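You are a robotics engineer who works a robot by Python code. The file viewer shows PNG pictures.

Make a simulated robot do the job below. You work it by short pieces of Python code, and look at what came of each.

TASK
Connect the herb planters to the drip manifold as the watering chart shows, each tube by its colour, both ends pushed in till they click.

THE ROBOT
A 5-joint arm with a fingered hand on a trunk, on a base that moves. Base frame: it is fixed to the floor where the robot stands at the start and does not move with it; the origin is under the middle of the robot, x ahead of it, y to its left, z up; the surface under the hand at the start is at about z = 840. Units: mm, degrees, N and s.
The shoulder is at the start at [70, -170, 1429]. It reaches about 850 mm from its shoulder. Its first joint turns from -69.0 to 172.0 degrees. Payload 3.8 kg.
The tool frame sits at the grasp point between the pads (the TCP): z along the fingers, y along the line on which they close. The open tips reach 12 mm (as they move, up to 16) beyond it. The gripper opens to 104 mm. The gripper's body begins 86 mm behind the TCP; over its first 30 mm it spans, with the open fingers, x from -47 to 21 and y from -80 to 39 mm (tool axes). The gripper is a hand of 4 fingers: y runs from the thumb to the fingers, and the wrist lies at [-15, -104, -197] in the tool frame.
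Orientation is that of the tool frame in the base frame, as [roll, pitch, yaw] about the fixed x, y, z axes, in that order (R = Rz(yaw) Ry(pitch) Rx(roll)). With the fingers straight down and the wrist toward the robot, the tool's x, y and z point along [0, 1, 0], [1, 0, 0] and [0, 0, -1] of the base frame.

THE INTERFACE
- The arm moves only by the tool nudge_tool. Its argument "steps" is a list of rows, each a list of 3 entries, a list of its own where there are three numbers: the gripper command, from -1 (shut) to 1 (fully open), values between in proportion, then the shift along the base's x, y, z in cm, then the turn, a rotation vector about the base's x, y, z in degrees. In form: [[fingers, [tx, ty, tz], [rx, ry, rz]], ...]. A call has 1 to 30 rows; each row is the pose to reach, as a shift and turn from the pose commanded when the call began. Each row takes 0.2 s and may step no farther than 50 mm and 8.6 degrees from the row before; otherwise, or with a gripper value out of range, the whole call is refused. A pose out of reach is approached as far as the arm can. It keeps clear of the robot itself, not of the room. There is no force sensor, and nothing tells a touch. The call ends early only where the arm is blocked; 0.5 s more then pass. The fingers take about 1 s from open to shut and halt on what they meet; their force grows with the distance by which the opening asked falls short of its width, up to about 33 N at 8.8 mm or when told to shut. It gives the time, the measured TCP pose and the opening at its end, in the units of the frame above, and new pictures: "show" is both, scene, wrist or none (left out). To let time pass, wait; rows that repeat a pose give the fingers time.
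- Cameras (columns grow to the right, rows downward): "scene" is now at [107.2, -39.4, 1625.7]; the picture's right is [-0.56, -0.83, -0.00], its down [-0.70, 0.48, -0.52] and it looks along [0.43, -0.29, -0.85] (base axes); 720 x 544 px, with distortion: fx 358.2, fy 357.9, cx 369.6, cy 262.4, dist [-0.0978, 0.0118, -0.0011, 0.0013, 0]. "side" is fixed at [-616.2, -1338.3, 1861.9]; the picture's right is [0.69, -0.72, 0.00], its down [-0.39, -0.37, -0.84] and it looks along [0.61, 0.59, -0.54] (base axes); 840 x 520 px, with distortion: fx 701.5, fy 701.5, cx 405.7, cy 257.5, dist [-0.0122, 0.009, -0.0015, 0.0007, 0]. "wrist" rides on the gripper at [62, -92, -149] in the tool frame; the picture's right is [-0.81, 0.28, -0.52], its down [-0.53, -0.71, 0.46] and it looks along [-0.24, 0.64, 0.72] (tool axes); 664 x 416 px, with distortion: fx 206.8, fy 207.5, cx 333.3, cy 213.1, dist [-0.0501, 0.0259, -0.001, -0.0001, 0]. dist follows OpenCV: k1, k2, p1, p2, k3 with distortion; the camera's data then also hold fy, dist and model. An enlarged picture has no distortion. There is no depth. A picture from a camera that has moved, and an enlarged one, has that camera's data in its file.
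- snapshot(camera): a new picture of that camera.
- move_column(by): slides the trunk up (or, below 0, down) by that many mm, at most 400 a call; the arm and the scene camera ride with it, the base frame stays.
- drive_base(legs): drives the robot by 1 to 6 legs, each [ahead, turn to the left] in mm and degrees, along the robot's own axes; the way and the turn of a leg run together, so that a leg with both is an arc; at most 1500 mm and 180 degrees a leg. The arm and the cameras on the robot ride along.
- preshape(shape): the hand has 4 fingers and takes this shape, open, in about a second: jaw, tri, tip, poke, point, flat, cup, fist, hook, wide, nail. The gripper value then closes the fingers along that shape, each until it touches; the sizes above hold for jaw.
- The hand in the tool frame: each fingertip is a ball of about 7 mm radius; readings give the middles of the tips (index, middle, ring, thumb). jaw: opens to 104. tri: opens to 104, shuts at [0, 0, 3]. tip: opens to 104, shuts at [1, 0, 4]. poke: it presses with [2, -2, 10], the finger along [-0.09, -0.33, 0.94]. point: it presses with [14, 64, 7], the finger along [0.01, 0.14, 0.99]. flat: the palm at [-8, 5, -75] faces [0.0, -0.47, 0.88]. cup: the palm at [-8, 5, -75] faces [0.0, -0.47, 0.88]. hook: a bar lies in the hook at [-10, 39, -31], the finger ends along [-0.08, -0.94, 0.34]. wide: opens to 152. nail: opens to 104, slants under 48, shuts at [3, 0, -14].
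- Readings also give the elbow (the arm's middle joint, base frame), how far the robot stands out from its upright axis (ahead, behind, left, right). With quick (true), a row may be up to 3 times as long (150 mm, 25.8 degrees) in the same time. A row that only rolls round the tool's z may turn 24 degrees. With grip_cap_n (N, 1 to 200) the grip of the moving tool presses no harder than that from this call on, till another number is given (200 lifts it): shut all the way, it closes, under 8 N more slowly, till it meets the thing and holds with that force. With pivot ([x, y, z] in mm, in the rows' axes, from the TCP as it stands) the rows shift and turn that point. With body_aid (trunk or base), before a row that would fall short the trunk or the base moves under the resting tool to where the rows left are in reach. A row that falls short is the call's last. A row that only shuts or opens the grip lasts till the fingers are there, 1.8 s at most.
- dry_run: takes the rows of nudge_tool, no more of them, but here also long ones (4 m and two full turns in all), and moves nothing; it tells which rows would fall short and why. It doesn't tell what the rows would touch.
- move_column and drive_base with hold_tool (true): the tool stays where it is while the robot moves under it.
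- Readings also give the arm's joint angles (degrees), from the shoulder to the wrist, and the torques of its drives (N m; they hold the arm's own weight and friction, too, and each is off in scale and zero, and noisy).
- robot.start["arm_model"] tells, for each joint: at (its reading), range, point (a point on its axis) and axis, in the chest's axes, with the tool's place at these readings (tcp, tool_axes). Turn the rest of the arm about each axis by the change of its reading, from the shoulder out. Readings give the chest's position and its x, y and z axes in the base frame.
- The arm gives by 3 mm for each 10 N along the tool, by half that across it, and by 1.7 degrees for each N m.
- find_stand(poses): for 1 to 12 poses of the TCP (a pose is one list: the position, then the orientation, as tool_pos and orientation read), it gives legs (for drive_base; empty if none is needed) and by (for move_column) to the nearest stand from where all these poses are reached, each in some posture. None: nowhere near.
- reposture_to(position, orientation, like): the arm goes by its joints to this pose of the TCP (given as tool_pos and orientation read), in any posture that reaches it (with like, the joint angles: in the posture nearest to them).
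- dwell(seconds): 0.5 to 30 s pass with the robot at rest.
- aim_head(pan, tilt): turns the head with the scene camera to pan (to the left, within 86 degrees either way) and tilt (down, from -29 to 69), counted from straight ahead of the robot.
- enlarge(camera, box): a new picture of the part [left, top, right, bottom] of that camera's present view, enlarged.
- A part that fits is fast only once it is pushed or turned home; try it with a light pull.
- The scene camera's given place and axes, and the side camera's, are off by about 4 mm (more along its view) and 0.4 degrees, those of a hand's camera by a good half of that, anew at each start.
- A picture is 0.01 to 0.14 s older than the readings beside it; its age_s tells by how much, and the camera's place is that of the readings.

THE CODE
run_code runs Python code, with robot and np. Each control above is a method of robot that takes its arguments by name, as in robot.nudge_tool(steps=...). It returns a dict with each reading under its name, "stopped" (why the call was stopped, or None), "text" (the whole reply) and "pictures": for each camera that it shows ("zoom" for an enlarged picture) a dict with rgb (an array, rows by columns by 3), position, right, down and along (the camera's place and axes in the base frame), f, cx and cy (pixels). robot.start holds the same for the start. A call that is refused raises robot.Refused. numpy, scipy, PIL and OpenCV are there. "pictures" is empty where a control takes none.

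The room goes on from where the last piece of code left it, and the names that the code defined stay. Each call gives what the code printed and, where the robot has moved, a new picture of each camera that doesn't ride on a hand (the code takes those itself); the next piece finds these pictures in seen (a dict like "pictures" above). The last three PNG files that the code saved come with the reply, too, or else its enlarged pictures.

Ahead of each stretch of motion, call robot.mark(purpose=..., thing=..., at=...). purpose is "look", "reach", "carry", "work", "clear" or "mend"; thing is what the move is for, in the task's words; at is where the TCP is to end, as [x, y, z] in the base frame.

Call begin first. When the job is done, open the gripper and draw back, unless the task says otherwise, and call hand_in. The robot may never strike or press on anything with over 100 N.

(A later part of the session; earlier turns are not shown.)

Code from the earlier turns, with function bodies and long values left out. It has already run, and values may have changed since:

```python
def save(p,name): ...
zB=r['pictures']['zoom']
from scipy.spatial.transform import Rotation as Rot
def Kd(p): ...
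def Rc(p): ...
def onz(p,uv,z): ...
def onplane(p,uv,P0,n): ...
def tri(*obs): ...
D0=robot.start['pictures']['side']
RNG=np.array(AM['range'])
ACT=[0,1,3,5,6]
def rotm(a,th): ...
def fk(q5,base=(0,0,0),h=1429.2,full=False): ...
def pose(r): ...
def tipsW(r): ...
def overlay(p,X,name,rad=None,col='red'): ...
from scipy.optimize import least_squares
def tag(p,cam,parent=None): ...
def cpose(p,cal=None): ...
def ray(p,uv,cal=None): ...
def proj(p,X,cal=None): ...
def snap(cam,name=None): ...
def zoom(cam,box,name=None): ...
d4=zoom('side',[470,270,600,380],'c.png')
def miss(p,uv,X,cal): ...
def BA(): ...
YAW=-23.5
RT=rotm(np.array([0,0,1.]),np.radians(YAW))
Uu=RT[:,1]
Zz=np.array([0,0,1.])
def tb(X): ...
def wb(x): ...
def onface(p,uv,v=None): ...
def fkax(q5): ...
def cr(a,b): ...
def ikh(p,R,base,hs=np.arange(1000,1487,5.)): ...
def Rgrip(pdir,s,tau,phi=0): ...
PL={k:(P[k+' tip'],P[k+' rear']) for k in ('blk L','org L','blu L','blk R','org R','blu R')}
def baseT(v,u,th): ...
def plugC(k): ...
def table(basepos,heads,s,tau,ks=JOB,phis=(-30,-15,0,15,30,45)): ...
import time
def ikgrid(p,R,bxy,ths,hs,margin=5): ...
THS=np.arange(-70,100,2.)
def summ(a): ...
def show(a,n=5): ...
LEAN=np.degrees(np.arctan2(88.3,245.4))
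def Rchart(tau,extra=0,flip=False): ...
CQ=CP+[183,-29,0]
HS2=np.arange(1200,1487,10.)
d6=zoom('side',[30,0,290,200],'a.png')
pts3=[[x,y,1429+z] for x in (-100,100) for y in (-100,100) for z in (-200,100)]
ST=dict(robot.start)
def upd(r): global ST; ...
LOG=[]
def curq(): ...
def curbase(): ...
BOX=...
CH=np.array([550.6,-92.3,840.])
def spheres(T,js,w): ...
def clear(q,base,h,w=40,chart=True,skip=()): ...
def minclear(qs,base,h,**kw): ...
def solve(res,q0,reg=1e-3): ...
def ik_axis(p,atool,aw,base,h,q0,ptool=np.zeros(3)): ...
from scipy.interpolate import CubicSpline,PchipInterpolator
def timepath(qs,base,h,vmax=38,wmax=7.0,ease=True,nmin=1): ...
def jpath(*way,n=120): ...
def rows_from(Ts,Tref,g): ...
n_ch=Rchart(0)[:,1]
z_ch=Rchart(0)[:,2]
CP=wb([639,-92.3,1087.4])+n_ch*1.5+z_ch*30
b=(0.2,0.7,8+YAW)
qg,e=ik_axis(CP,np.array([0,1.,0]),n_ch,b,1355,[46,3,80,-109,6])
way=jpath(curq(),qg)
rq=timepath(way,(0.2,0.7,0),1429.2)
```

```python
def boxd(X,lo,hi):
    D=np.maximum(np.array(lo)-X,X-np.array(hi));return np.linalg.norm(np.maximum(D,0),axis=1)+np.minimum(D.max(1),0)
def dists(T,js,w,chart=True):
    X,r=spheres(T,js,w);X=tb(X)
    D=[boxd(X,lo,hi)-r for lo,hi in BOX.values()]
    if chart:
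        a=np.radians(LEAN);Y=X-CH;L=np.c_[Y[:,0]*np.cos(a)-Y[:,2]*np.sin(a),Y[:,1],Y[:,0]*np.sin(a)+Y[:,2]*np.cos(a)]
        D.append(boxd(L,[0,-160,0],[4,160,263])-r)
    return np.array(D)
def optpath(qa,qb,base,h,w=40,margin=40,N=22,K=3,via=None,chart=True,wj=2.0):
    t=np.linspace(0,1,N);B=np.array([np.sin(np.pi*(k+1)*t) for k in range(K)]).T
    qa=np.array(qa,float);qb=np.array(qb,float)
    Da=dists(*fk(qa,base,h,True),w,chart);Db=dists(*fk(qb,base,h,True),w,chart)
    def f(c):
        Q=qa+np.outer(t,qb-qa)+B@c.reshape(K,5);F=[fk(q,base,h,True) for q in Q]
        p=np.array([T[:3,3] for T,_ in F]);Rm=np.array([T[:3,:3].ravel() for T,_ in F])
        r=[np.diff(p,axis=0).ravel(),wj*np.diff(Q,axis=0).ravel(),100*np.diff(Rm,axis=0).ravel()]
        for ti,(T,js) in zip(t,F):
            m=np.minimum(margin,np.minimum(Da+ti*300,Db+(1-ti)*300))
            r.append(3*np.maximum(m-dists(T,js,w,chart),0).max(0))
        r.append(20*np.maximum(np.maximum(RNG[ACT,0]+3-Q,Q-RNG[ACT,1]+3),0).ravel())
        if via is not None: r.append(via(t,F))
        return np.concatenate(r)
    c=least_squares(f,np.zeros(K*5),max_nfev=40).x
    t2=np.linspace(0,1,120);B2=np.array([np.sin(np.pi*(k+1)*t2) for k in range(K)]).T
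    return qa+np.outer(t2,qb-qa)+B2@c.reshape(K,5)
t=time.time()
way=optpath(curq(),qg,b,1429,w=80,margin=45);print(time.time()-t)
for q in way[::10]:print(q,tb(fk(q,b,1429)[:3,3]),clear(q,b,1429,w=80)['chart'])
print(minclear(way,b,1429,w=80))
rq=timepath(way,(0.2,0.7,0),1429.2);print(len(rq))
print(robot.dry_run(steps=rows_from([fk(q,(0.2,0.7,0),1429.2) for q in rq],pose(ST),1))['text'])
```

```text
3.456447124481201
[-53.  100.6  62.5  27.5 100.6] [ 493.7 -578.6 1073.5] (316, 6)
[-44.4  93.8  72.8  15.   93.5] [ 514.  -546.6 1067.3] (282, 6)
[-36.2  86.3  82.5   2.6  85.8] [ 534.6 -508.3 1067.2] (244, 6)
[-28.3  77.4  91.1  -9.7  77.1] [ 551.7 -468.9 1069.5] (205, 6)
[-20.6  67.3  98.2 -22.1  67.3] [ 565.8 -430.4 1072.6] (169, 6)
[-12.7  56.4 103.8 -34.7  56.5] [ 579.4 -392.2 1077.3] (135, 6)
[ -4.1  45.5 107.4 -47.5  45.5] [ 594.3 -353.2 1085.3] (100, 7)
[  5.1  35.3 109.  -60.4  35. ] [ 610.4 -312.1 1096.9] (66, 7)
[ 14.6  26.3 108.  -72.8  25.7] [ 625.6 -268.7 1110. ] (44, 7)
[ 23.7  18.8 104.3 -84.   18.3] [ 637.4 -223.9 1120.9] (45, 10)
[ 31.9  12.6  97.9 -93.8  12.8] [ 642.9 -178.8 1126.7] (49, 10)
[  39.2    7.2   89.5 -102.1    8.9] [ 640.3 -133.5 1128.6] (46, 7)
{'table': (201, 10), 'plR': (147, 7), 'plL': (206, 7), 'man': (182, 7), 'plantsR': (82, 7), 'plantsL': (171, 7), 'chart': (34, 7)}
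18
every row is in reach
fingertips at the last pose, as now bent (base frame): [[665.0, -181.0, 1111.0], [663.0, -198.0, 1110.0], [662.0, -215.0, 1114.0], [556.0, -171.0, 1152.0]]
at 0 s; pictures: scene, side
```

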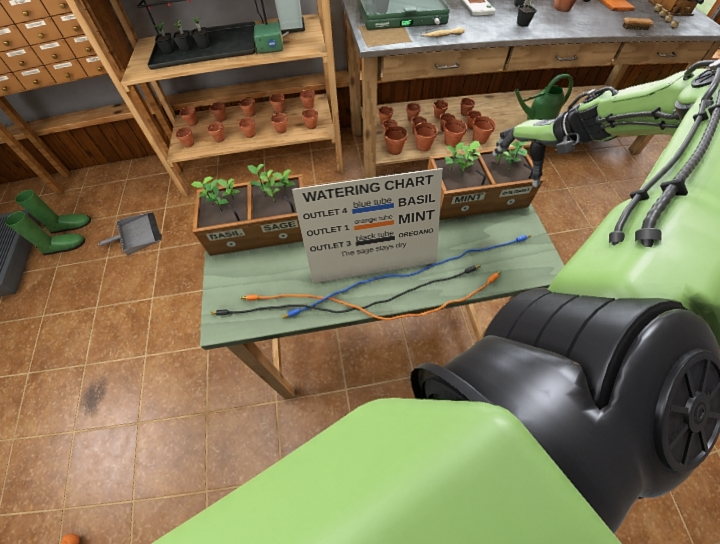

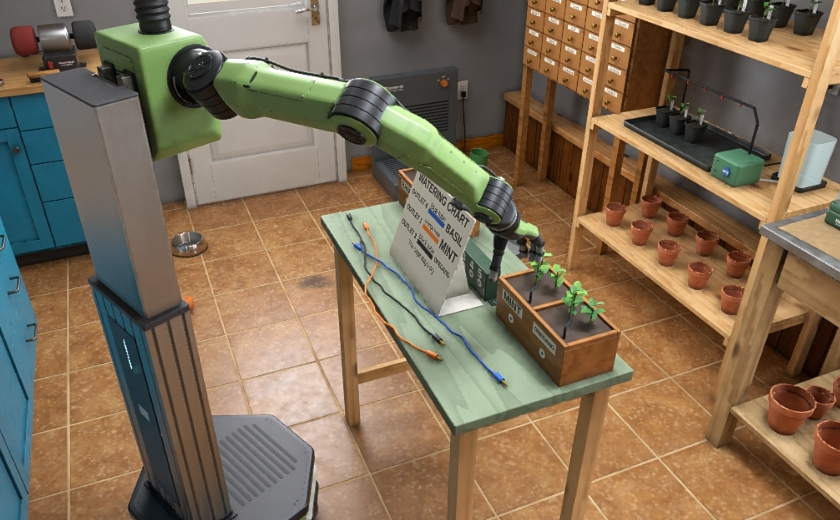

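```python
def rep():
    b,h=curbase();T=pose(ST);Tm=fk(curq(),b,h)
    print('t',ST['time_s'],'tcp(tab)',tb(T[:3,3]),'w',ST['width'],'q',curq(),'base(tab)',tb([b[0],b[1],0])[:2],'th %.2f'%(b[2]-YAW),'h',h,'| fk err',Tm[:3,3]-T[:3,3],np.degrees(Rot.from_matrix(Tm[:3,:3]@T[:3,:3].T).as_rotvec()))
def gw(w): return float(np.clip(w/52-1,-1,1))
GRIP=1.0
def run(rq,g=None,show='wrist',ref=None,**kw):
    global GRIP
    b,h=curbase();Ts=[fk(q,b,h) for q in rq]
    if g is None:g=GRIP
    g=np.broadcast_to(g,len(Ts));GRIP=float(g[-1])
    rows=rows_from(Ts,pose(ST) if ref is None else ref,g)
    d=robot.dry_run(steps=rows)
    if d['would fall short'] and 'every row' not in d['text']:
        print(d['text']);raise RuntimeError('short')
    r=upd(robot.nudge_tool(steps=rows,show=show,**kw));rep()
    print(' aim err',pose(r)[:3,3]-Ts[-1][:3,3],np.degrees(Rot.from_matrix(pose(r)[:3,:3]@Ts[-1][:3,:3].T).as_rotvec()))
    return r
robot.mark(purpose='reach',thing='watering chart',at=CP.round().tolist())
r=upd(robot.drive_base(legs=[[0,-15.5]]));rep()
r=upd(robot.preshape(shape='tri'));print(r['text'])
b,h=curbase()
qg,e=ik_axis(CP,np.array([0,1.,0]),n_ch,b,1355,qg);print(qg,e)
way=optpath(curq(),qg,b,h,w=80,margin=45);print(minclear(way,b,h,w=80))
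rq=timepath(way,b,h)
r=run(rq,np.linspace(1,gw(60),len(rq)))
print(r['text'])
W1=snap('wrist','a.png')
```

```text
t 1.5 tcp(tab) [ 494.  -580.6 1073.8] w 103.5 q [-53.  100.5  62.5  27.5 100.5] base(tab) [1.2 0.4] th 7.97 h 1428.9 | fk err [ 0.5  1.  -0.9] [ 0.  -0.1 -0. ]
time_s: 2.4
tool_pos: [220.4, -728.7, 1072.9]
orientation: [-179.9, 0.1, 74.5]
width: 102.4
shape: tri
fingertips: [[8.6, 58.4, 2.9], [-9.6, 59.3, 3.8], [-25.4, -7.1, -51.1], [0.1, -59.1, 1.8]]
joint angles: [-53.0, 100.5, 0.0, 62.5, 0.0, 27.5, 100.5]
joint torques: [6.32, 12.99, -0.08, -2.16, 0.05, -0.05, 0.08]
elbow: [1.4, -521.5, 1443.0]
trunk travel left (down, up): [-882.0, 58.0]
robot x, y, heading: [-0.3, -2.3, -15.6]
stands out: [484.0, 272.0, 309.0, 707.0]
chest position: [0.4, -1.2, 1428.4]
chest axes: [[0.9636, -0.2674, 0.0], [0.2674, 0.9636, 0.0004], [-0.0001, -0.0003, 1.0]]
head pan, tilt: [-34.2, 58.4]
[  45.     2.7   81.1 -109.     6.4] 1.7830894024168108e-07
{'table': (200, 10), 'plR': (146, 7), 'plL': (206, 7), 'man': (182, 7), 'plantsR': (82, 7), 'plantsL': (171, 7), 'chart': (34, 7)}
Traceback (most recent call last):
  File "code22", line 26, in <module>
    r=run(rq,np.linspace(1,gw(60),len(rq)))
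  File "code22", line 14, in run
    if d['would fall short'] and 'every row' not in d['text']:
       ~^^^^^^^^^^^^^^^^^^^^
KeyError: 'would fall short'
at 2 s; pictures: scene, side
```

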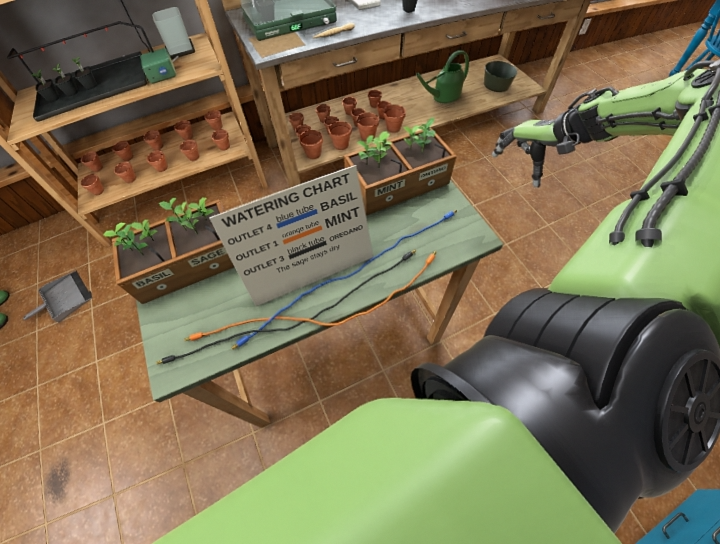

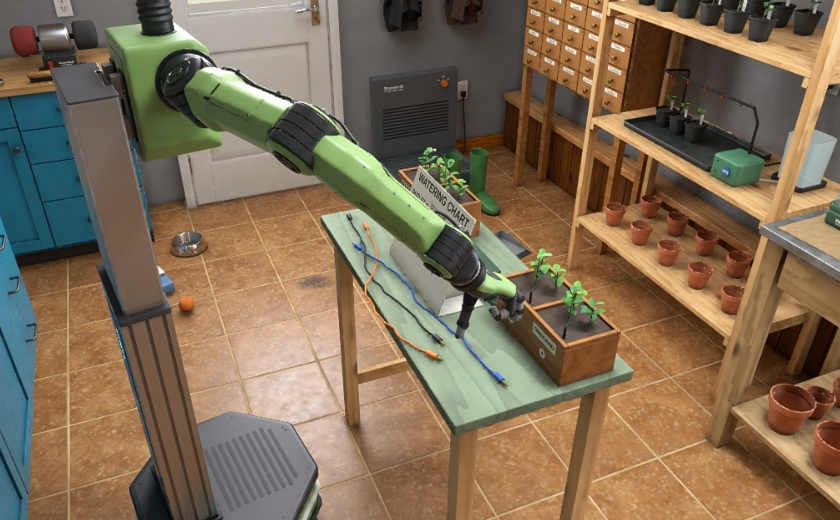

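```python
R1=dict(ST)
e1=zoom('side',[440,255,540,345]);overlay(e1,tipsW(ST),'a.png',7)
e2=zoom('scene',[480,110,570,200]);overlay(e2,tipsW(ST),'b.png',7)
W1=snap('wrist');S1=snap('scene')
w3=zoom('wrist',[20,60,340,300]);w3b=zoom('wrist',[120,60,280,200])
def run(rq,g=None,show='wrist',ref=None,Ts=None,**kw):
    global GRIP
    b,h=curbase()
    if Ts is None:Ts=[fk(q,b,h) for q in rq]
    if g is None:g=GRIP
    g=np.broadcast_to(g,len(Ts))
    rows=rows_from(Ts,pose(ST) if ref is None else ref,g)
    d=robot.dry_run(steps=rows)
    if 'every row is in reach' not in d['text']:
        print(d['text']);raise RuntimeError('short')
    GRIP=float(g[-1])
    r=upd(robot.nudge_tool(steps=rows,show=show,**kw));rep()
    print(' aim err',pose(r)[:3,3]-Ts[-1][:3,3],np.degrees(Rot.from_matrix(pose(r)[:3,:3]@Ts[-1][:3,:3].T).as_rotvec()))
    return r
r=run(rq,np.linspace(1,gw(60),len(rq)))
print(r['text'])
W2=snap('wrist','c.png')
```

```text
t 6.5 tcp(tab) [ 630.7  -91.8 1132.1] w 58.9 q [  44.9    2.7   81.  -108.6    6.2] base(tab) [ 0.7 -0.6] th 7.99 h 1428.4 | fk err [ 0.  -0.6 -1.3] [-0.1  0.1 -0. ]
 aim err [0.6 0.3 0. ] [-0.1 -0.3  0.2]
time_s: 6.5
tool_pos: [541.8, -335.7, 1132.1]
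orientation: [-160.5, 0.0, 66.7]
width: 58.9
shape: tri
fingertips: [[8.6, 36.9, 3.8], [-8.6, 36.6, 4.5], [-25.4, -7.2, -54.7], [0.1, -37.0, 2.6]]
joint angles: [44.9, 2.7, 0.0, 81.0, 0.0, -108.6, 6.2]
joint torques: [14.49, 0.98, -0.2, 3.43, 0.08, 0.53, 0.13]
elbow: [269.0, -266.3, 1210.9]
joints allow a turn about the tool's z of: [0.0, 0.0]
trunk travel left (down, up): [-882.0, 58.0]
robot x, y, heading: [-0.2, -2.3, -15.6]
stands out: [688.0, 272.0, 309.0, 309.0]
chest position: [0.4, -0.8, 1428.4]
chest axes: [[0.9636, -0.2675, 0.0001], [0.2675, 0.9636, 0.0001], [-0.0001, -0.0001, 1.0]]
head pan, tilt: [-34.2, 58.4]
at 7 s; pictures: scene, side, a.png, b.png, c.png
```

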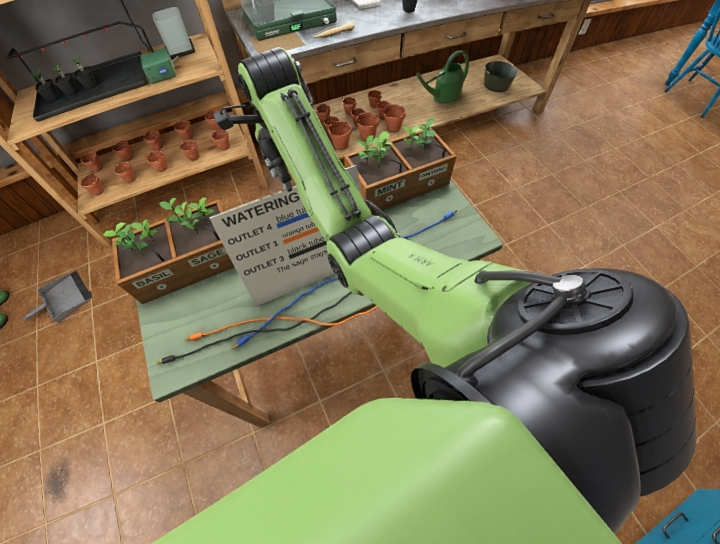

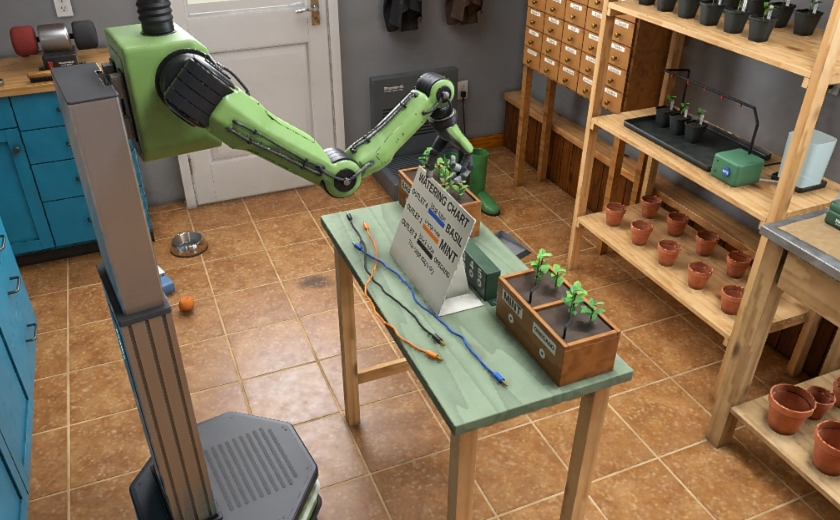

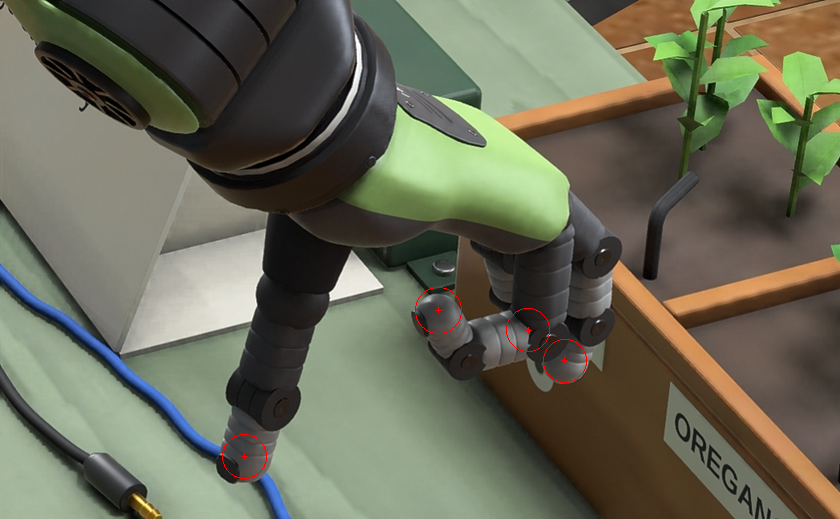

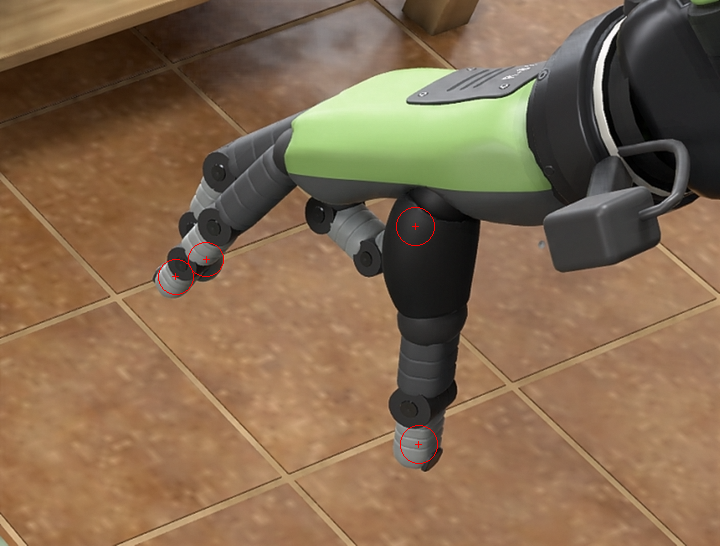

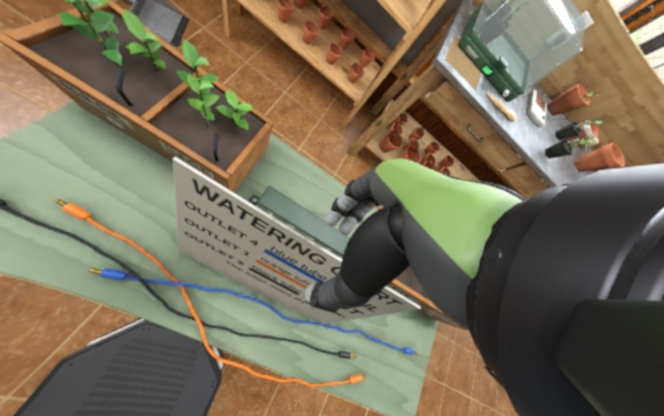

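```python
def totool(X,r): T=pose(r);return (X-T[:3,3])@T[:3,:3]
for k,o in {'ring DIP':((e1,(464,362)),(e2,(368,258))),'ring PIP':((e1,(545,340)),(e2,(319,214))),'mid PIP':((e1,(601,255)),(e2,(212,224))),'mid DIP':((e1,(595,328)),(e2,(183,264))),'thumb IP':((e1,(280,408)),(e2,(409,409)))}.items():
    X,e=tri(*o);print(k,totool(X,R1),e)
corn=[wb([639,67.5,1087.4]),wb([639,-252,1087.4]),wb([550.6,67.5,842]),wb([682,260,880]),wb([682,126,880])]+[PL[k][0] for k in PL]
w4=zoom('wrist',[0,20,330,300]);overlay(w4,np.array(corn),'a.png')
w5=zoom('wrist',[240,160,440,400]);overlay(w5,np.array(corn),'b.png')
d7=zoom('side',[390,110,510,220]);overlay(d7,np.r_[corn,tipsW(ST)],'c.png')
```

```text
ring DIP [-25.9   4.4 -27.7] [0.3, 0.3]
ring PIP [-29.6  32.7 -27.5] [0.0, 0.0]
mid PIP [ -4.   66.5 -23.6] [9.9, 9.9]
mid DIP [-4.3 69.9  3.4] [6.3, 6.3]
thumb IP [  1.  -47.8 -10.4] [2.2, 2.2]
at 7 s; pictures: a.png, b.png, c.png
```

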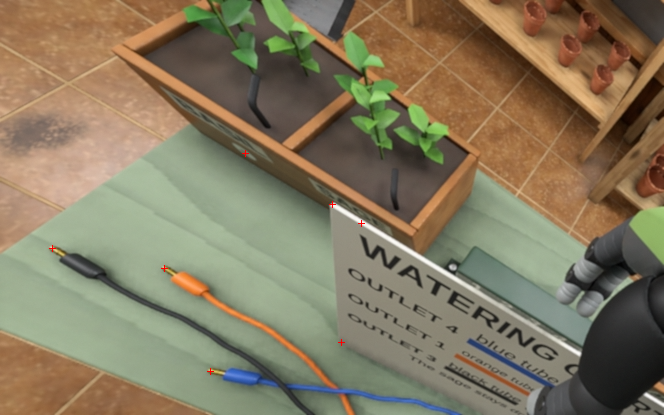

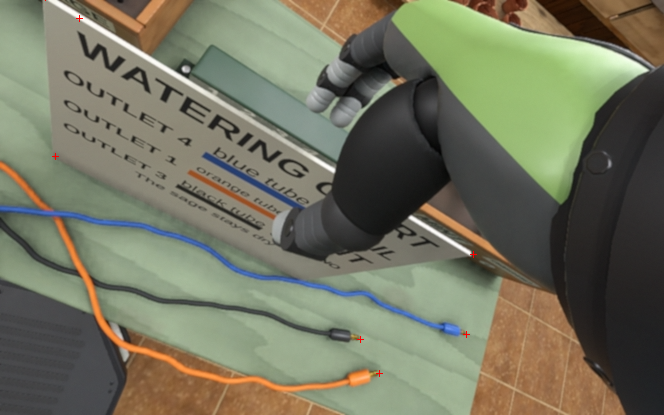

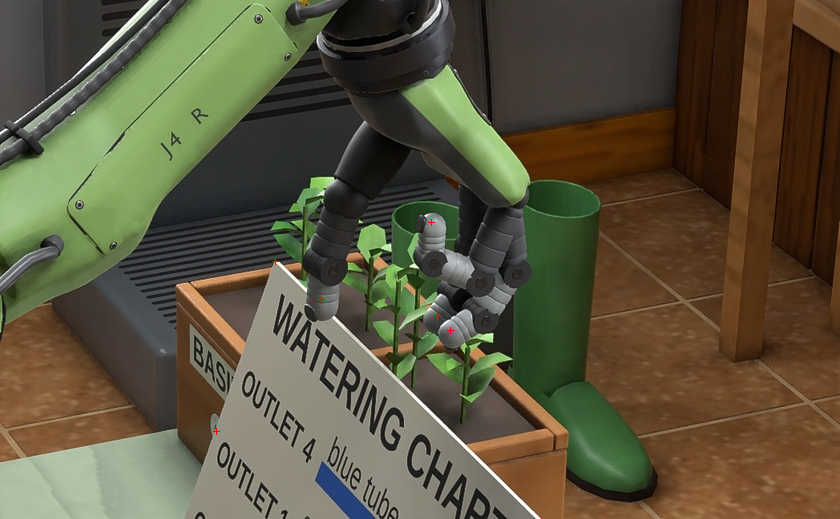

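```python
CP=wb([639,-92.3,1087.4])+n_ch*1.8+z_ch*16;print(tb(CP))
robot.mark(purpose='reach',thing='watering chart',at=CP.round().tolist())
r=upd(robot.move_column(by=float(CP[2]-ST['tool_pos'][2])));rep()
b,h=curbase()
qg,e=ik_axis(CP,np.array([0,1.,0]),n_ch,b,h,curq());print(qg,e)
r=run([qg,qg],[gw(30),-1])
print(r['text'])
w4=zoom('wrist',[150,120,450,400],'a.png')
d7=zoom('side',[390,130,540,330],'b.png')
```

```text
[ 635.3  -92.3 1071.7]
t 7.8 tcp(tab) [ 629.7  -92.4 1070.7] w 59.0 q [  44.9    2.7   81.  -108.5    6.2] base(tab) [ 0.1 -1.2] th 7.99 h 1369.1 | fk err [ 0.8 -0.9  0.8] [-0.1 -0.   0.1]
[  45.8    2.7   79.2 -107.9    6.3] 1.141569579486633e-06
t 10.5 tcp(tab) [ 636.5  -91.9 1071.8] w 0.0 q [  46.     2.6   78.7 -107.9    6.3] base(tab) [ 0.3 -1.3] th 7.99 h 1369.1 | fk err [-0.6  0.6 -0.8] [ 0.   0.1 -0.1]
 aim err [ 1.3 -0.1  0.1] [0.1 0.2 0.2]
time_s: 10.5
tool_pos: [547.1, -338.1, 1071.8]
orientation: [-160.0, 0.0, 66.7]
width: 0.0
shape: tri
fingertips: [[7.6, 4.6, 4.0], [-8.4, 4.2, 3.6], [-24.8, -7.1, -57.1], [-0.5, -7.6, 2.5]]
joint angles: [46.0, 2.6, 0.0, 78.7, 0.0, -107.9, 6.3]
joint torques: [14.5, 0.79, -0.18, 3.84, 0.05, 0.57, 0.08]
elbow: [273.6, -271.0, 1157.0]
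joints allow a turn about the tool's z of: [0.0, 0.0]
trunk travel left (down, up): [-821.0, 119.0]
robot x, y, heading: [-0.2, -2.3, -15.6]
stands out: [686.0, 272.0, 309.0, 309.0]
chest position: [-0.2, -1.3, 1369.1]
chest axes: [[0.9636, -0.2675, -0.0002], [0.2675, 0.9636, 0.0002], [0.0001, -0.0002, 1.0]]
head pan, tilt: [-34.2, 58.4]
at 10 s; pictures: scene, side, a.png, b.png
```

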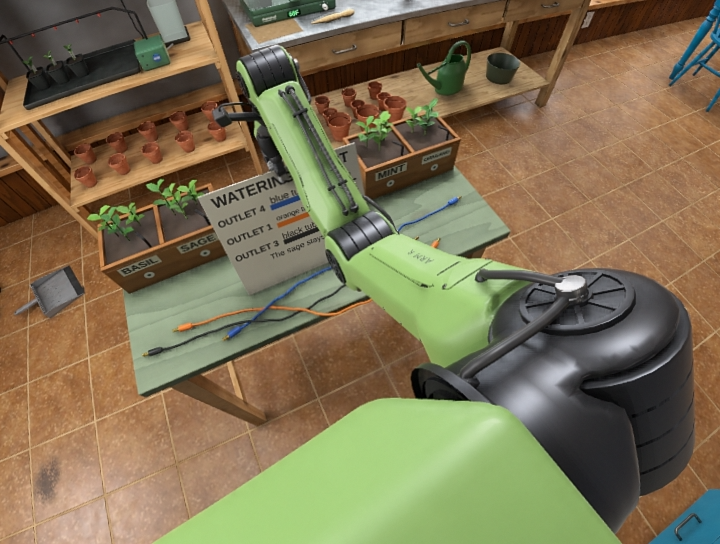

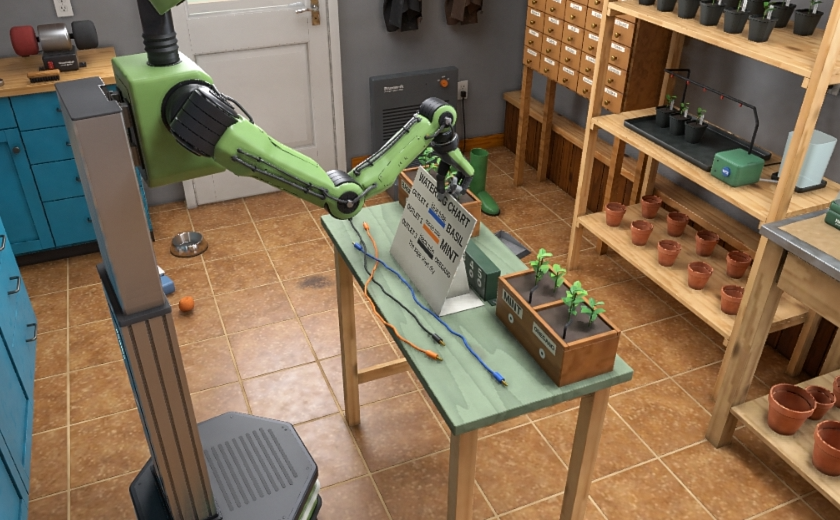

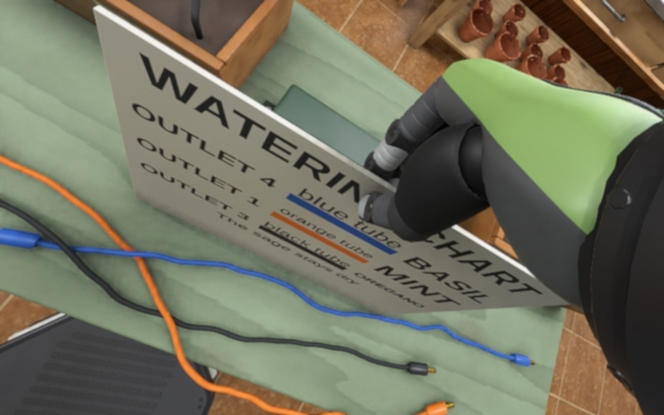

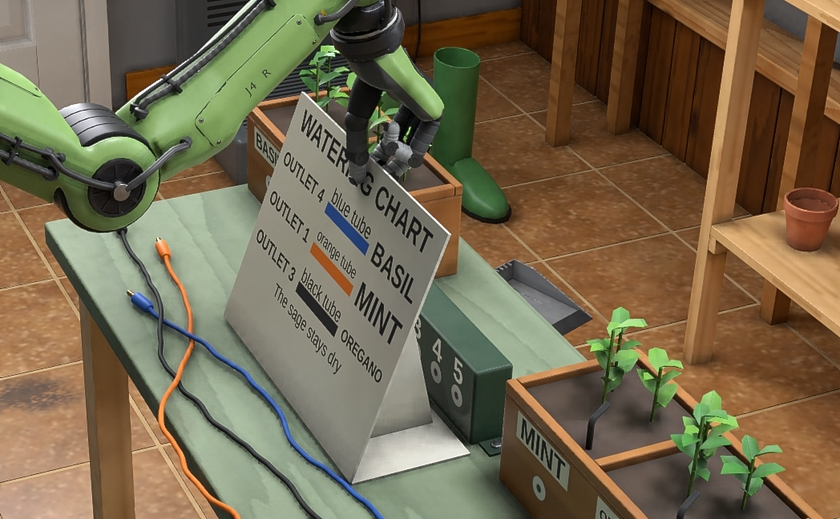

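```python
w4=zoom('wrist',[295,210,375,290]);overlay(w4,tipsW(ST),'a.png',7)
bx=proj(D0,CP)
d7=zoom('side',[bx[0]-25,bx[1]-25,bx[0]+25,bx[1]+25]);overlay(d7,tipsW(ST),'b.png',7)
d8=zoom('side',[420,270,500,330],'c.png')
```

```text
at 10 s; pictures: a.png, b.png, c.png
```

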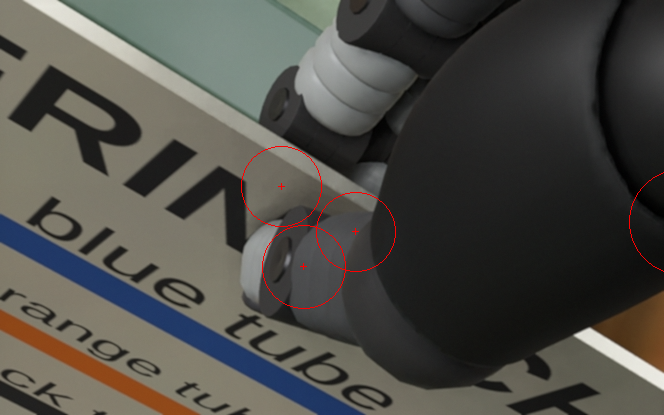

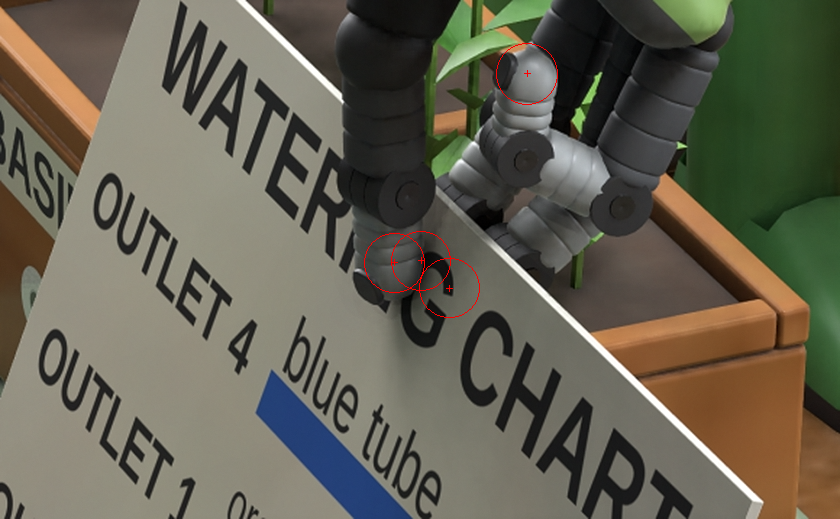

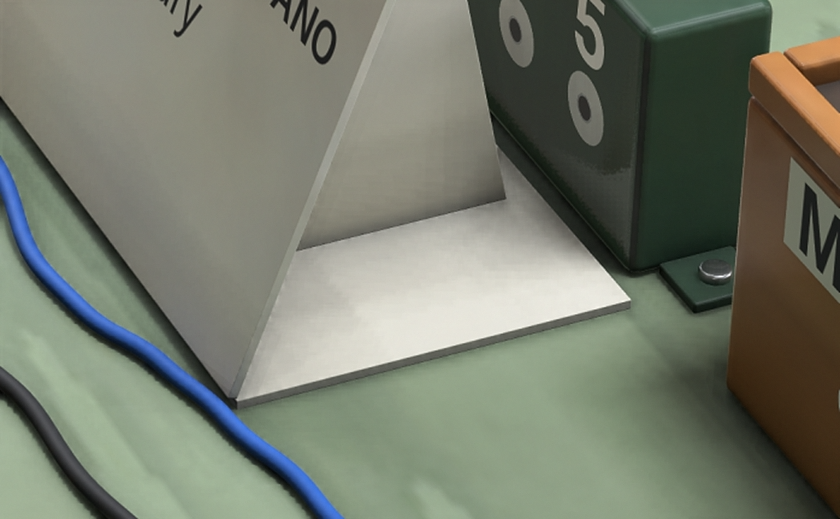

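```python
Rg0=dict(ST)
robot.mark(purpose='carry',thing='watering chart',at=(CP+wb([183,-29,0])).round().tolist())
r=upd(robot.move_column(by=15));rep();print(r['text'])
d9=zoom('side',[420,270,500,330],'a.png')
d7=zoom('side',[390,130,540,330],'b.png')
w4=zoom('wrist',[150,120,450,400],'c.png')
```

```text
t 11.4 tcp(tab) [ 637.7  -90.4 1086.5] w 0.0 q [  46.2    2.7   78.9 -108.1    6.3] base(tab) [ 1.7 -0. ] th 7.99 h 1382.8 | fk err [-0.4 -0.8  1. ] [-0.2 -0.1 -0.1]
time_s: 11.4
tool_pos: [548.8, -337.2, 1086.5]
orientation: [-160.0, -0.1, 66.6]
width: 0.0
shape: tri
fingertips: [[9.2, 2.3, 4.2], [-8.4, 4.2, 3.6], [-24.9, -6.0, -65.3], [-0.5, -7.6, 2.5]]
joint angles: [46.2, 2.7, 0.0, 78.9, 0.0, -108.1, 6.3]
joint torques: [15.7, 0.24, -0.15, 3.88, 0.07, 0.32, 0.07]
elbow: [272.7, -267.2, 1171.0]
trunk travel left (down, up): [-836.0, 104.0]
robot x, y, heading: [-0.2, -2.3, -15.6]
stands out: [686.0, 272.0, 309.0, 309.0]
chest position: [1.5, -0.7, 1382.8]
chest axes: [[0.9636, -0.2675, -0.0006], [0.2675, 0.9636, 0.0003], [0.0005, -0.0005, 1.0]]
head pan, tilt: [-34.2, 58.4]
at 11 s; pictures: scene, side, a.png, b.png, c.png
```

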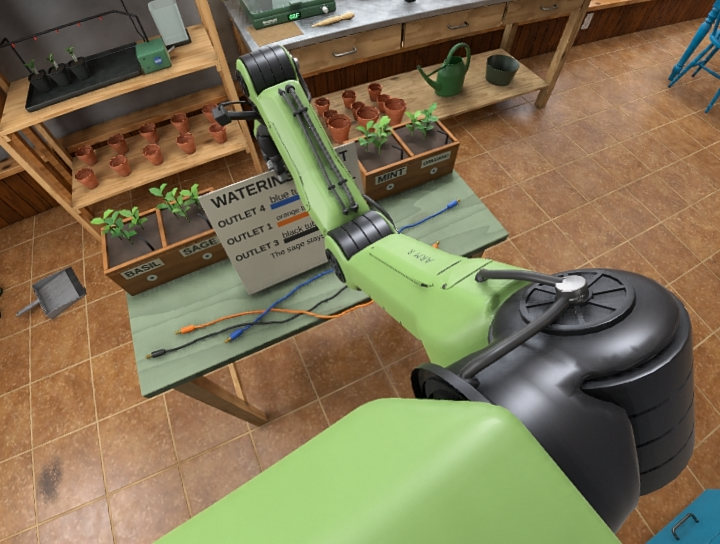

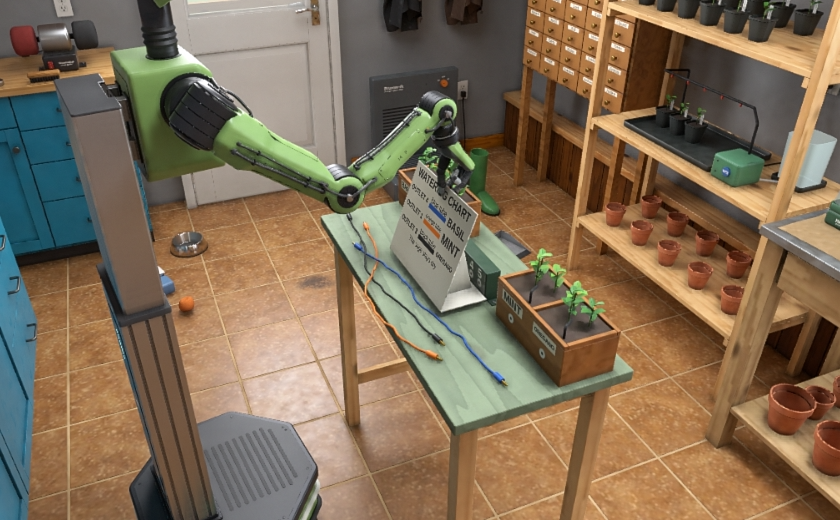

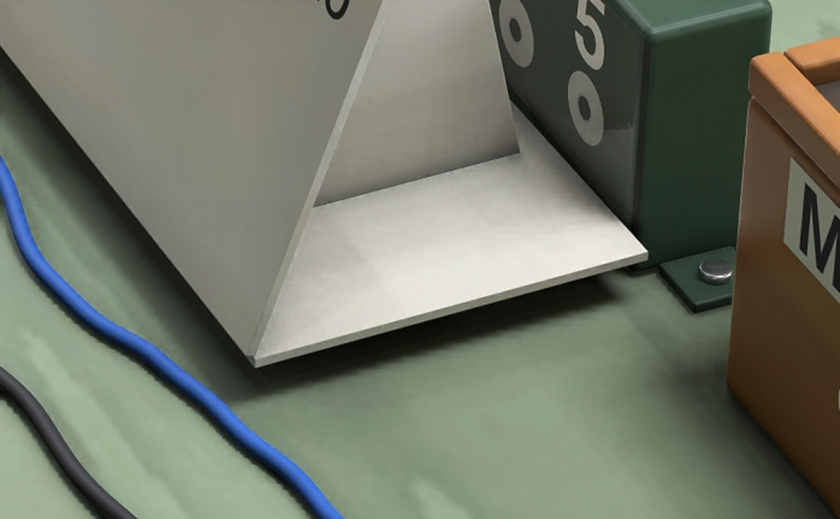

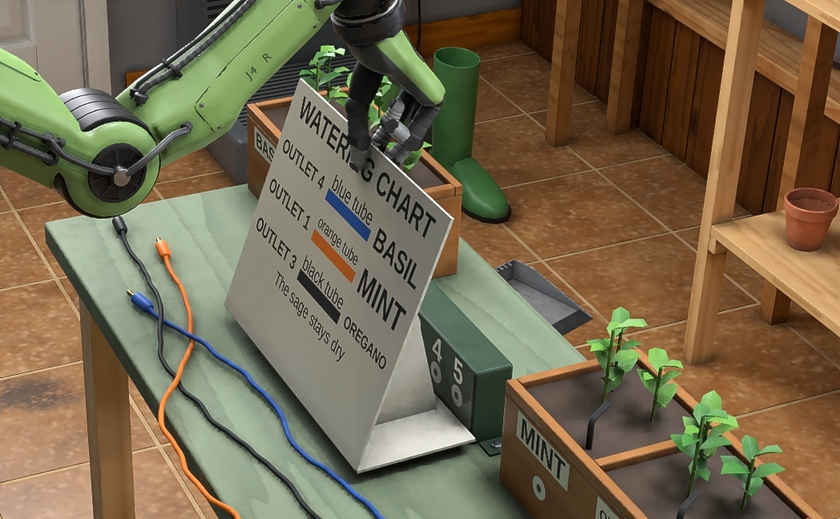

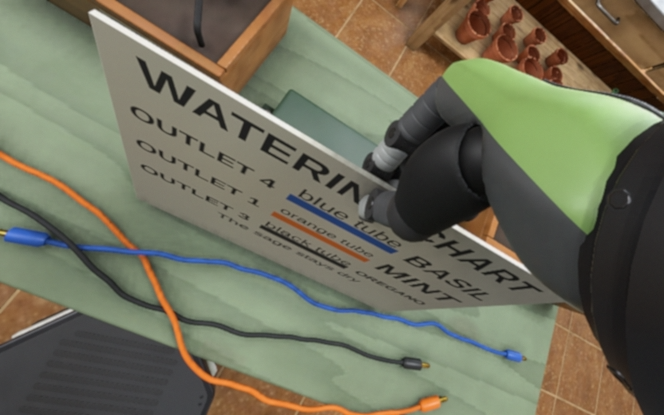

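```python
CM={'TL':[639,67.5,1087.4],'TR':[638.5,-252,1087.4],'BL':[550.6,67.5,842],'BR':[550.6,-252.4,842],'KR':[674,-252.3,842.3],'KL':[674,67.5,842.3]}
CC=np.array([612,-92.3,840.])
def fitchart(obs,x0=None):
    def pt(x,k): return wb(CC+x[:3]+Rot.from_rotvec(np.radians(x[3:])).apply(np.array(CM[k])-CC))
    s=least_squares(lambda x:np.concatenate([miss(p,uv,pt(x,k),None) for k,p,uv in obs]),np.zeros(6) if x0 is None else x0)
    print('shift',s.x[:3],'rot(v,u,z)',s.x[3:],'rms',np.sqrt(np.mean(s.fun**2)*3).round(2))
    for k in CM:print(' ',k,tb(pt(s.x,k)))
    return s.x
sc=zoom('scene',[180,130,380,310],'a.png')
x=fitchart([('TL',d7,(302,79)),('TR',d7,(453,221)),('BL',d7,(224,306)),('BR',d9,(254,360)),('KR',d9,(647,252)),('TL',w4,(90,12)),('BL',w4,(134,193))])
```

```text
shift [ 5.1  4.7 11.4] rot(v,u,z) [ 0.5 -0.4  1.4] rms 1.53
  TL [ 638.4   70.5 1100.5]
  TR [ 645.6 -248.9 1097.5]
  BL [551.9  70.6 854.4]
  BR [ 559.6 -249.1  851.5]
  KR [ 682.9 -246.1  852.7]
  KL [675.2  73.6 855.6]
at 11 s; pictures: a.png
```

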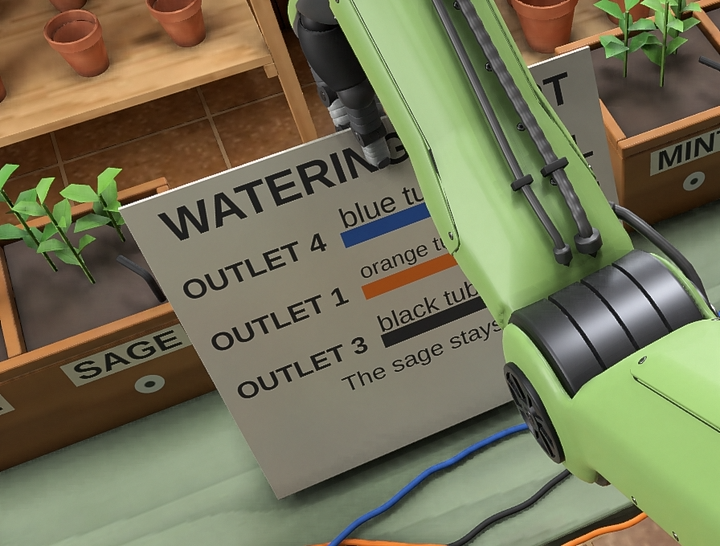

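```python
b,h=curbase();T=pose(ST)
q1,e=ik_axis(T[:3,3]+wb([-11,-2,4]),np.array([0,1.,0]),T[:3,1],b,h,curq());print(q1,e,np.degrees(Rot.from_matrix(RT.T@fk(q1,b,h)[:3,:3]@T[:3,:3].T@RT).as_rotvec()))
r=run([curq()+(q1-curq())*.6,q1])
r=upd(robot.move_column(by=102));rep();print(ST['fingertips'])
d7=zoom('side',[390,100,540,300],'b.png')
w4=zoom('wrist',[150,120,450,400],'c.png')
sc=zoom('scene',[180,130,380,310],'a.png')
```

```text
[  44.9    2.7   82.4 -110.4    6.1] 2.0400313249785815e-06 [-0.3 -0.   0.1]
t 12.3 tcp(tab) [ 624.5  -92.1 1091.8] w 0.0 q [  44.7    2.8   82.9 -110.5    6.3] base(tab) [1.2 0.1] th 7.99 h 1382.8 | fk err [ 0.8 -1.3 -0.4] [-0.1 -0.  -0.1]
 aim err [-1.9  1.1  1.3] [-0.  -0.2 -0.1]
t 14.1 tcp(tab) [ 626.   -94.1 1191.8] w 0.0 q [  44.8    2.8   82.8 -110.6    6.3] base(tab) [ 0.9 -0.4] th 7.99 h 1483.9 | fk err [-0.2  0.8  1.1] [-0.   0.1 -0.1]
[[9.2, 2.3, 4.2], [-8.4, 4.2, 3.6], [-24.4, -5.1, -64.8], [-0.5, -7.6, 2.5]]
at 14 s; pictures: scene, side, b.png, c.png, a.png
```

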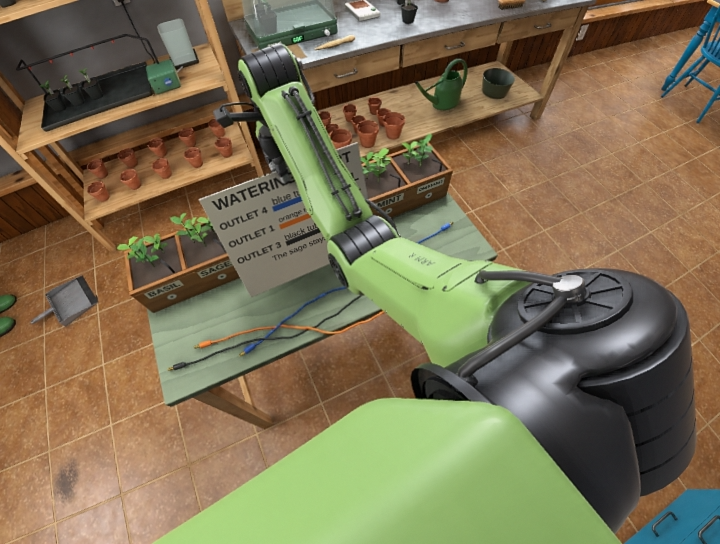

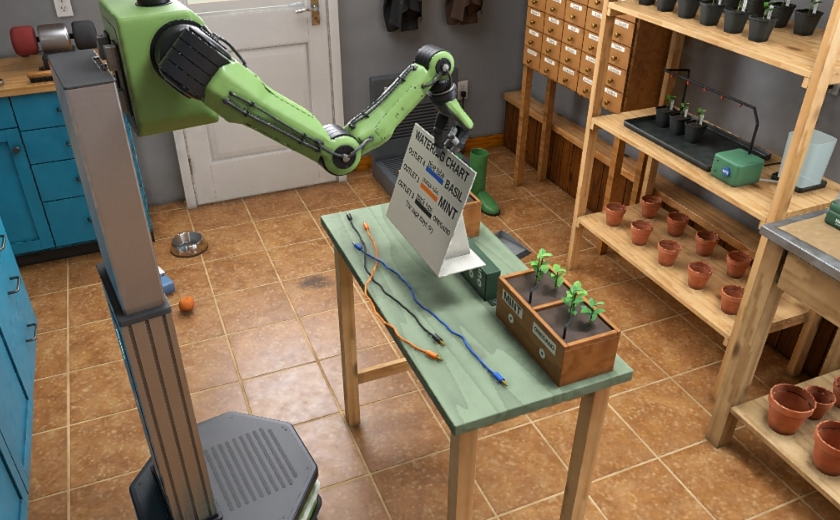

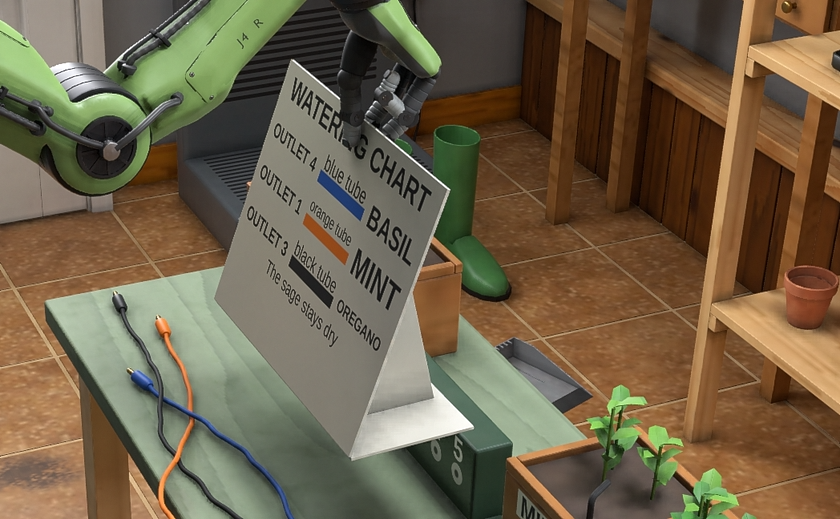

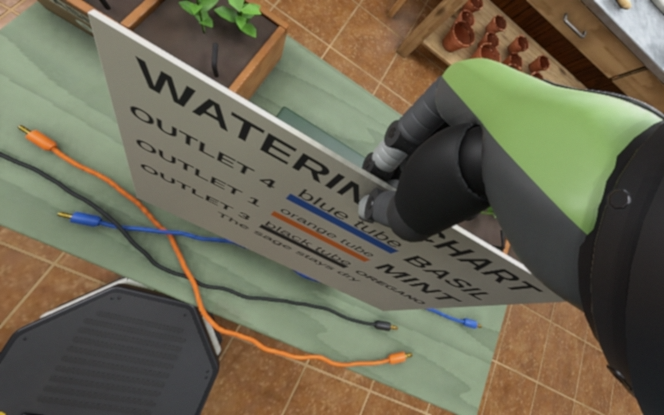

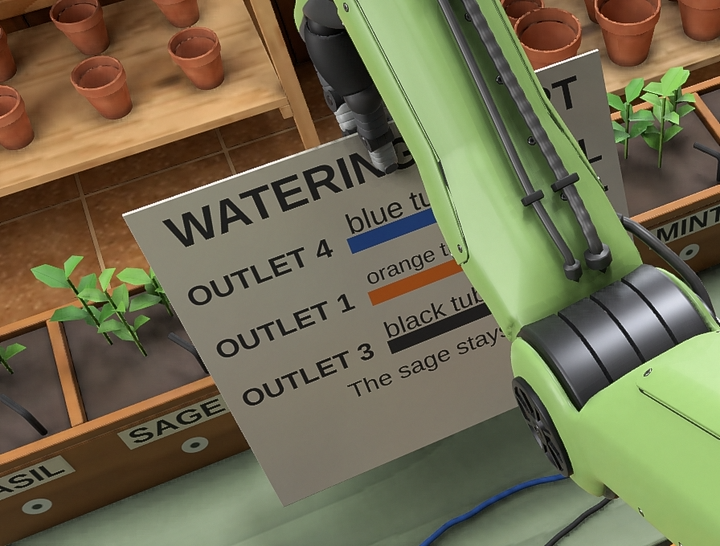

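```python
x=fitchart([('TL',d7,(291,59)),('TR',d7,(450,189)),('BL',d7,(215,299)),('BR',d7,(351,458)),('KR',d7,(473,426)),('TL',w4,(89,12)),('BL',w4,(134,193)),('TL',sc,(123,215)),('TR',sc,(597,50)),('BL',sc,(286,505))],x)
def after(b,legs):
    x,y,t=b
    for d,a in legs:
        ar=np.radians(a);c=d if abs(ar)<1e-6 else d*np.sin(ar/2)/(ar/2)
        x+=c*np.cos(np.radians(t)+ar/2);y+=c*np.sin(np.radians(t)+ar/2);t+=a
    return (x,y,t)
def moved(X,b0,b1): 
    return (np.array(X)-[b0[0],b0[1],0])@rotm(Zz,np.radians(b1[2]-b0[2])).T+[b1[0],b1[1],0]
def cpts(x): return np.array([wb(CC+x[:3]+Rot.from_rotvec(np.radians(x[3:])).apply(np.array(CM[k])-CC)) for k in CM])
b,h=curbase()
for legs in ([[190,-4.5]],[[0,-2],[190,-1.5]],[[40,-3],[150,-0.5]]):
    print(legs)
    for f in (.1,.25,.5,1):
        l2=legs[:-1]+[[legs[-1][0]*f,legs[-1][1]*f]]
        print(f,tb(moved(cpts(x),b,after(b,l2)))[2:].round().tolist())
```

```text
shift [ -5.7  -2.  119.8] rot(v,u,z) [ 0.3 -0.9  1.2] rms 2.34
  TL [ 625.8   64.7 1208.5]
  TR [ 632.1 -254.7 1206.9]
  BL [541.5  64.2 961.6]
  BR [ 548.3 -255.7  960. ]
  KR [ 671.6 -253.   962.4]
  KL [664.9  66.8 964. ]
[[190, -4.5]]
0.1 [[561.0, 62.0, 962.0], [565.0, -257.0, 960.0], [688.0, -256.0, 962.0], [684.0, 64.0, 964.0]]
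0.25 [[590.0, 60.0, 962.0], [590.0, -260.0, 960.0], [714.0, -260.0, 962.0], [713.0, 60.0, 964.0]]
0.5 [[638.0, 54.0, 962.0], [632.0, -266.0, 960.0], [756.0, -268.0, 962.0], [761.0, 52.0, 964.0]]
1 [[734.0, 41.0, 962.0], [716.0, -279.0, 960.0], [839.0, -286.0, 962.0], [857.0, 33.0, 964.0]]
[[0, -2], [190, -1.5]]
0.1 [[562.0, 46.0, 962.0], [557.0, -274.0, 960.0], [681.0, -276.0, 962.0], [686.0, 44.0, 964.0]]
0.25 [[591.0, 47.0, 962.0], [585.0, -273.0, 960.0], [708.0, -276.0, 962.0], [714.0, 44.0, 964.0]]
0.5 [[639.0, 47.0, 962.0], [630.0, -272.0, 960.0], [753.0, -276.0, 962.0], [762.0, 44.0, 964.0]]
1 [[734.0, 48.0, 962.0], [721.0, -271.0, 960.0], [844.0, -276.0, 962.0], [857.0, 43.0, 964.0]]
[[40, -3], [150, -0.5]]
0.1 [[599.0, 41.0, 962.0], [589.0, -279.0, 960.0], [712.0, -282.0, 962.0], [722.0, 37.0, 964.0]]
0.25 [[621.0, 42.0, 962.0], [611.0, -277.0, 960.0], [734.0, -281.0, 962.0], [745.0, 38.0, 964.0]]
0.5 [[659.0, 44.0, 962.0], [647.0, -275.0, 960.0], [771.0, -280.0, 962.0], [782.0, 40.0, 964.0]]
1 [[734.0, 48.0, 962.0], [721.0, -272.0, 960.0], [844.0, -277.0, 962.0], [857.0, 43.0, 964.0]]
at 14 s; pictures: none, as the robot has not moved
```

```python
legs=[[50,-3.2],[146,-1.0]]
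print(tb(moved(cpts(x),b,after(b,legs)))[2:].round().tolist())
QC=q1.copy()
r=upd(robot.drive_base(legs=legs));rep();print(ST['fingertips'])
b1,h=curbase();pred=moved(cpts(x),b,b1)
d7=zoom('side',[440,90,590,290]);overlay(d7,pred,'b.png')
w4=zoom('wrist',[150,120,450,400]);overlay(w4,pred,'c.png')
sc=zoom('scene',[180,130,400,330]);overlay(sc,pred,'a.png')
print(tb(pred))
```

```text
[[740.0, 41.0, 962.0], [723.0, -279.0, 960.0], [847.0, -285.0, 962.0], [863.0, 34.0, 964.0]]
t 15.9 tcp(tab) [ 813.6 -123.3 1191.7] w 0.0 q [  45.1    2.8   82.5 -110.7    6.2] base(tab) [198.5  16.4] th 3.68 h 1483.5 | fk err [ 1.4 -0.6  2.1] [-0.2  0.   0.1]
[[7.9, -0.1, 2.4], [-10.1, -0.1, 1.2], [-24.7, -4.9, -66.5], [0.8, 0.2, 0.1]]
[[ 826.6   34.5 1208.5]
 [ 808.8 -284.5 1206.9]
 [ 742.4   40.2  961.6]
 [ 725.2 -279.2  960. ]
 [ 848.4 -285.8  962.4]
 [ 865.6   33.6  964. ]]
at 16 s; pictures: scene, side, b.png, c.png, a.png
```

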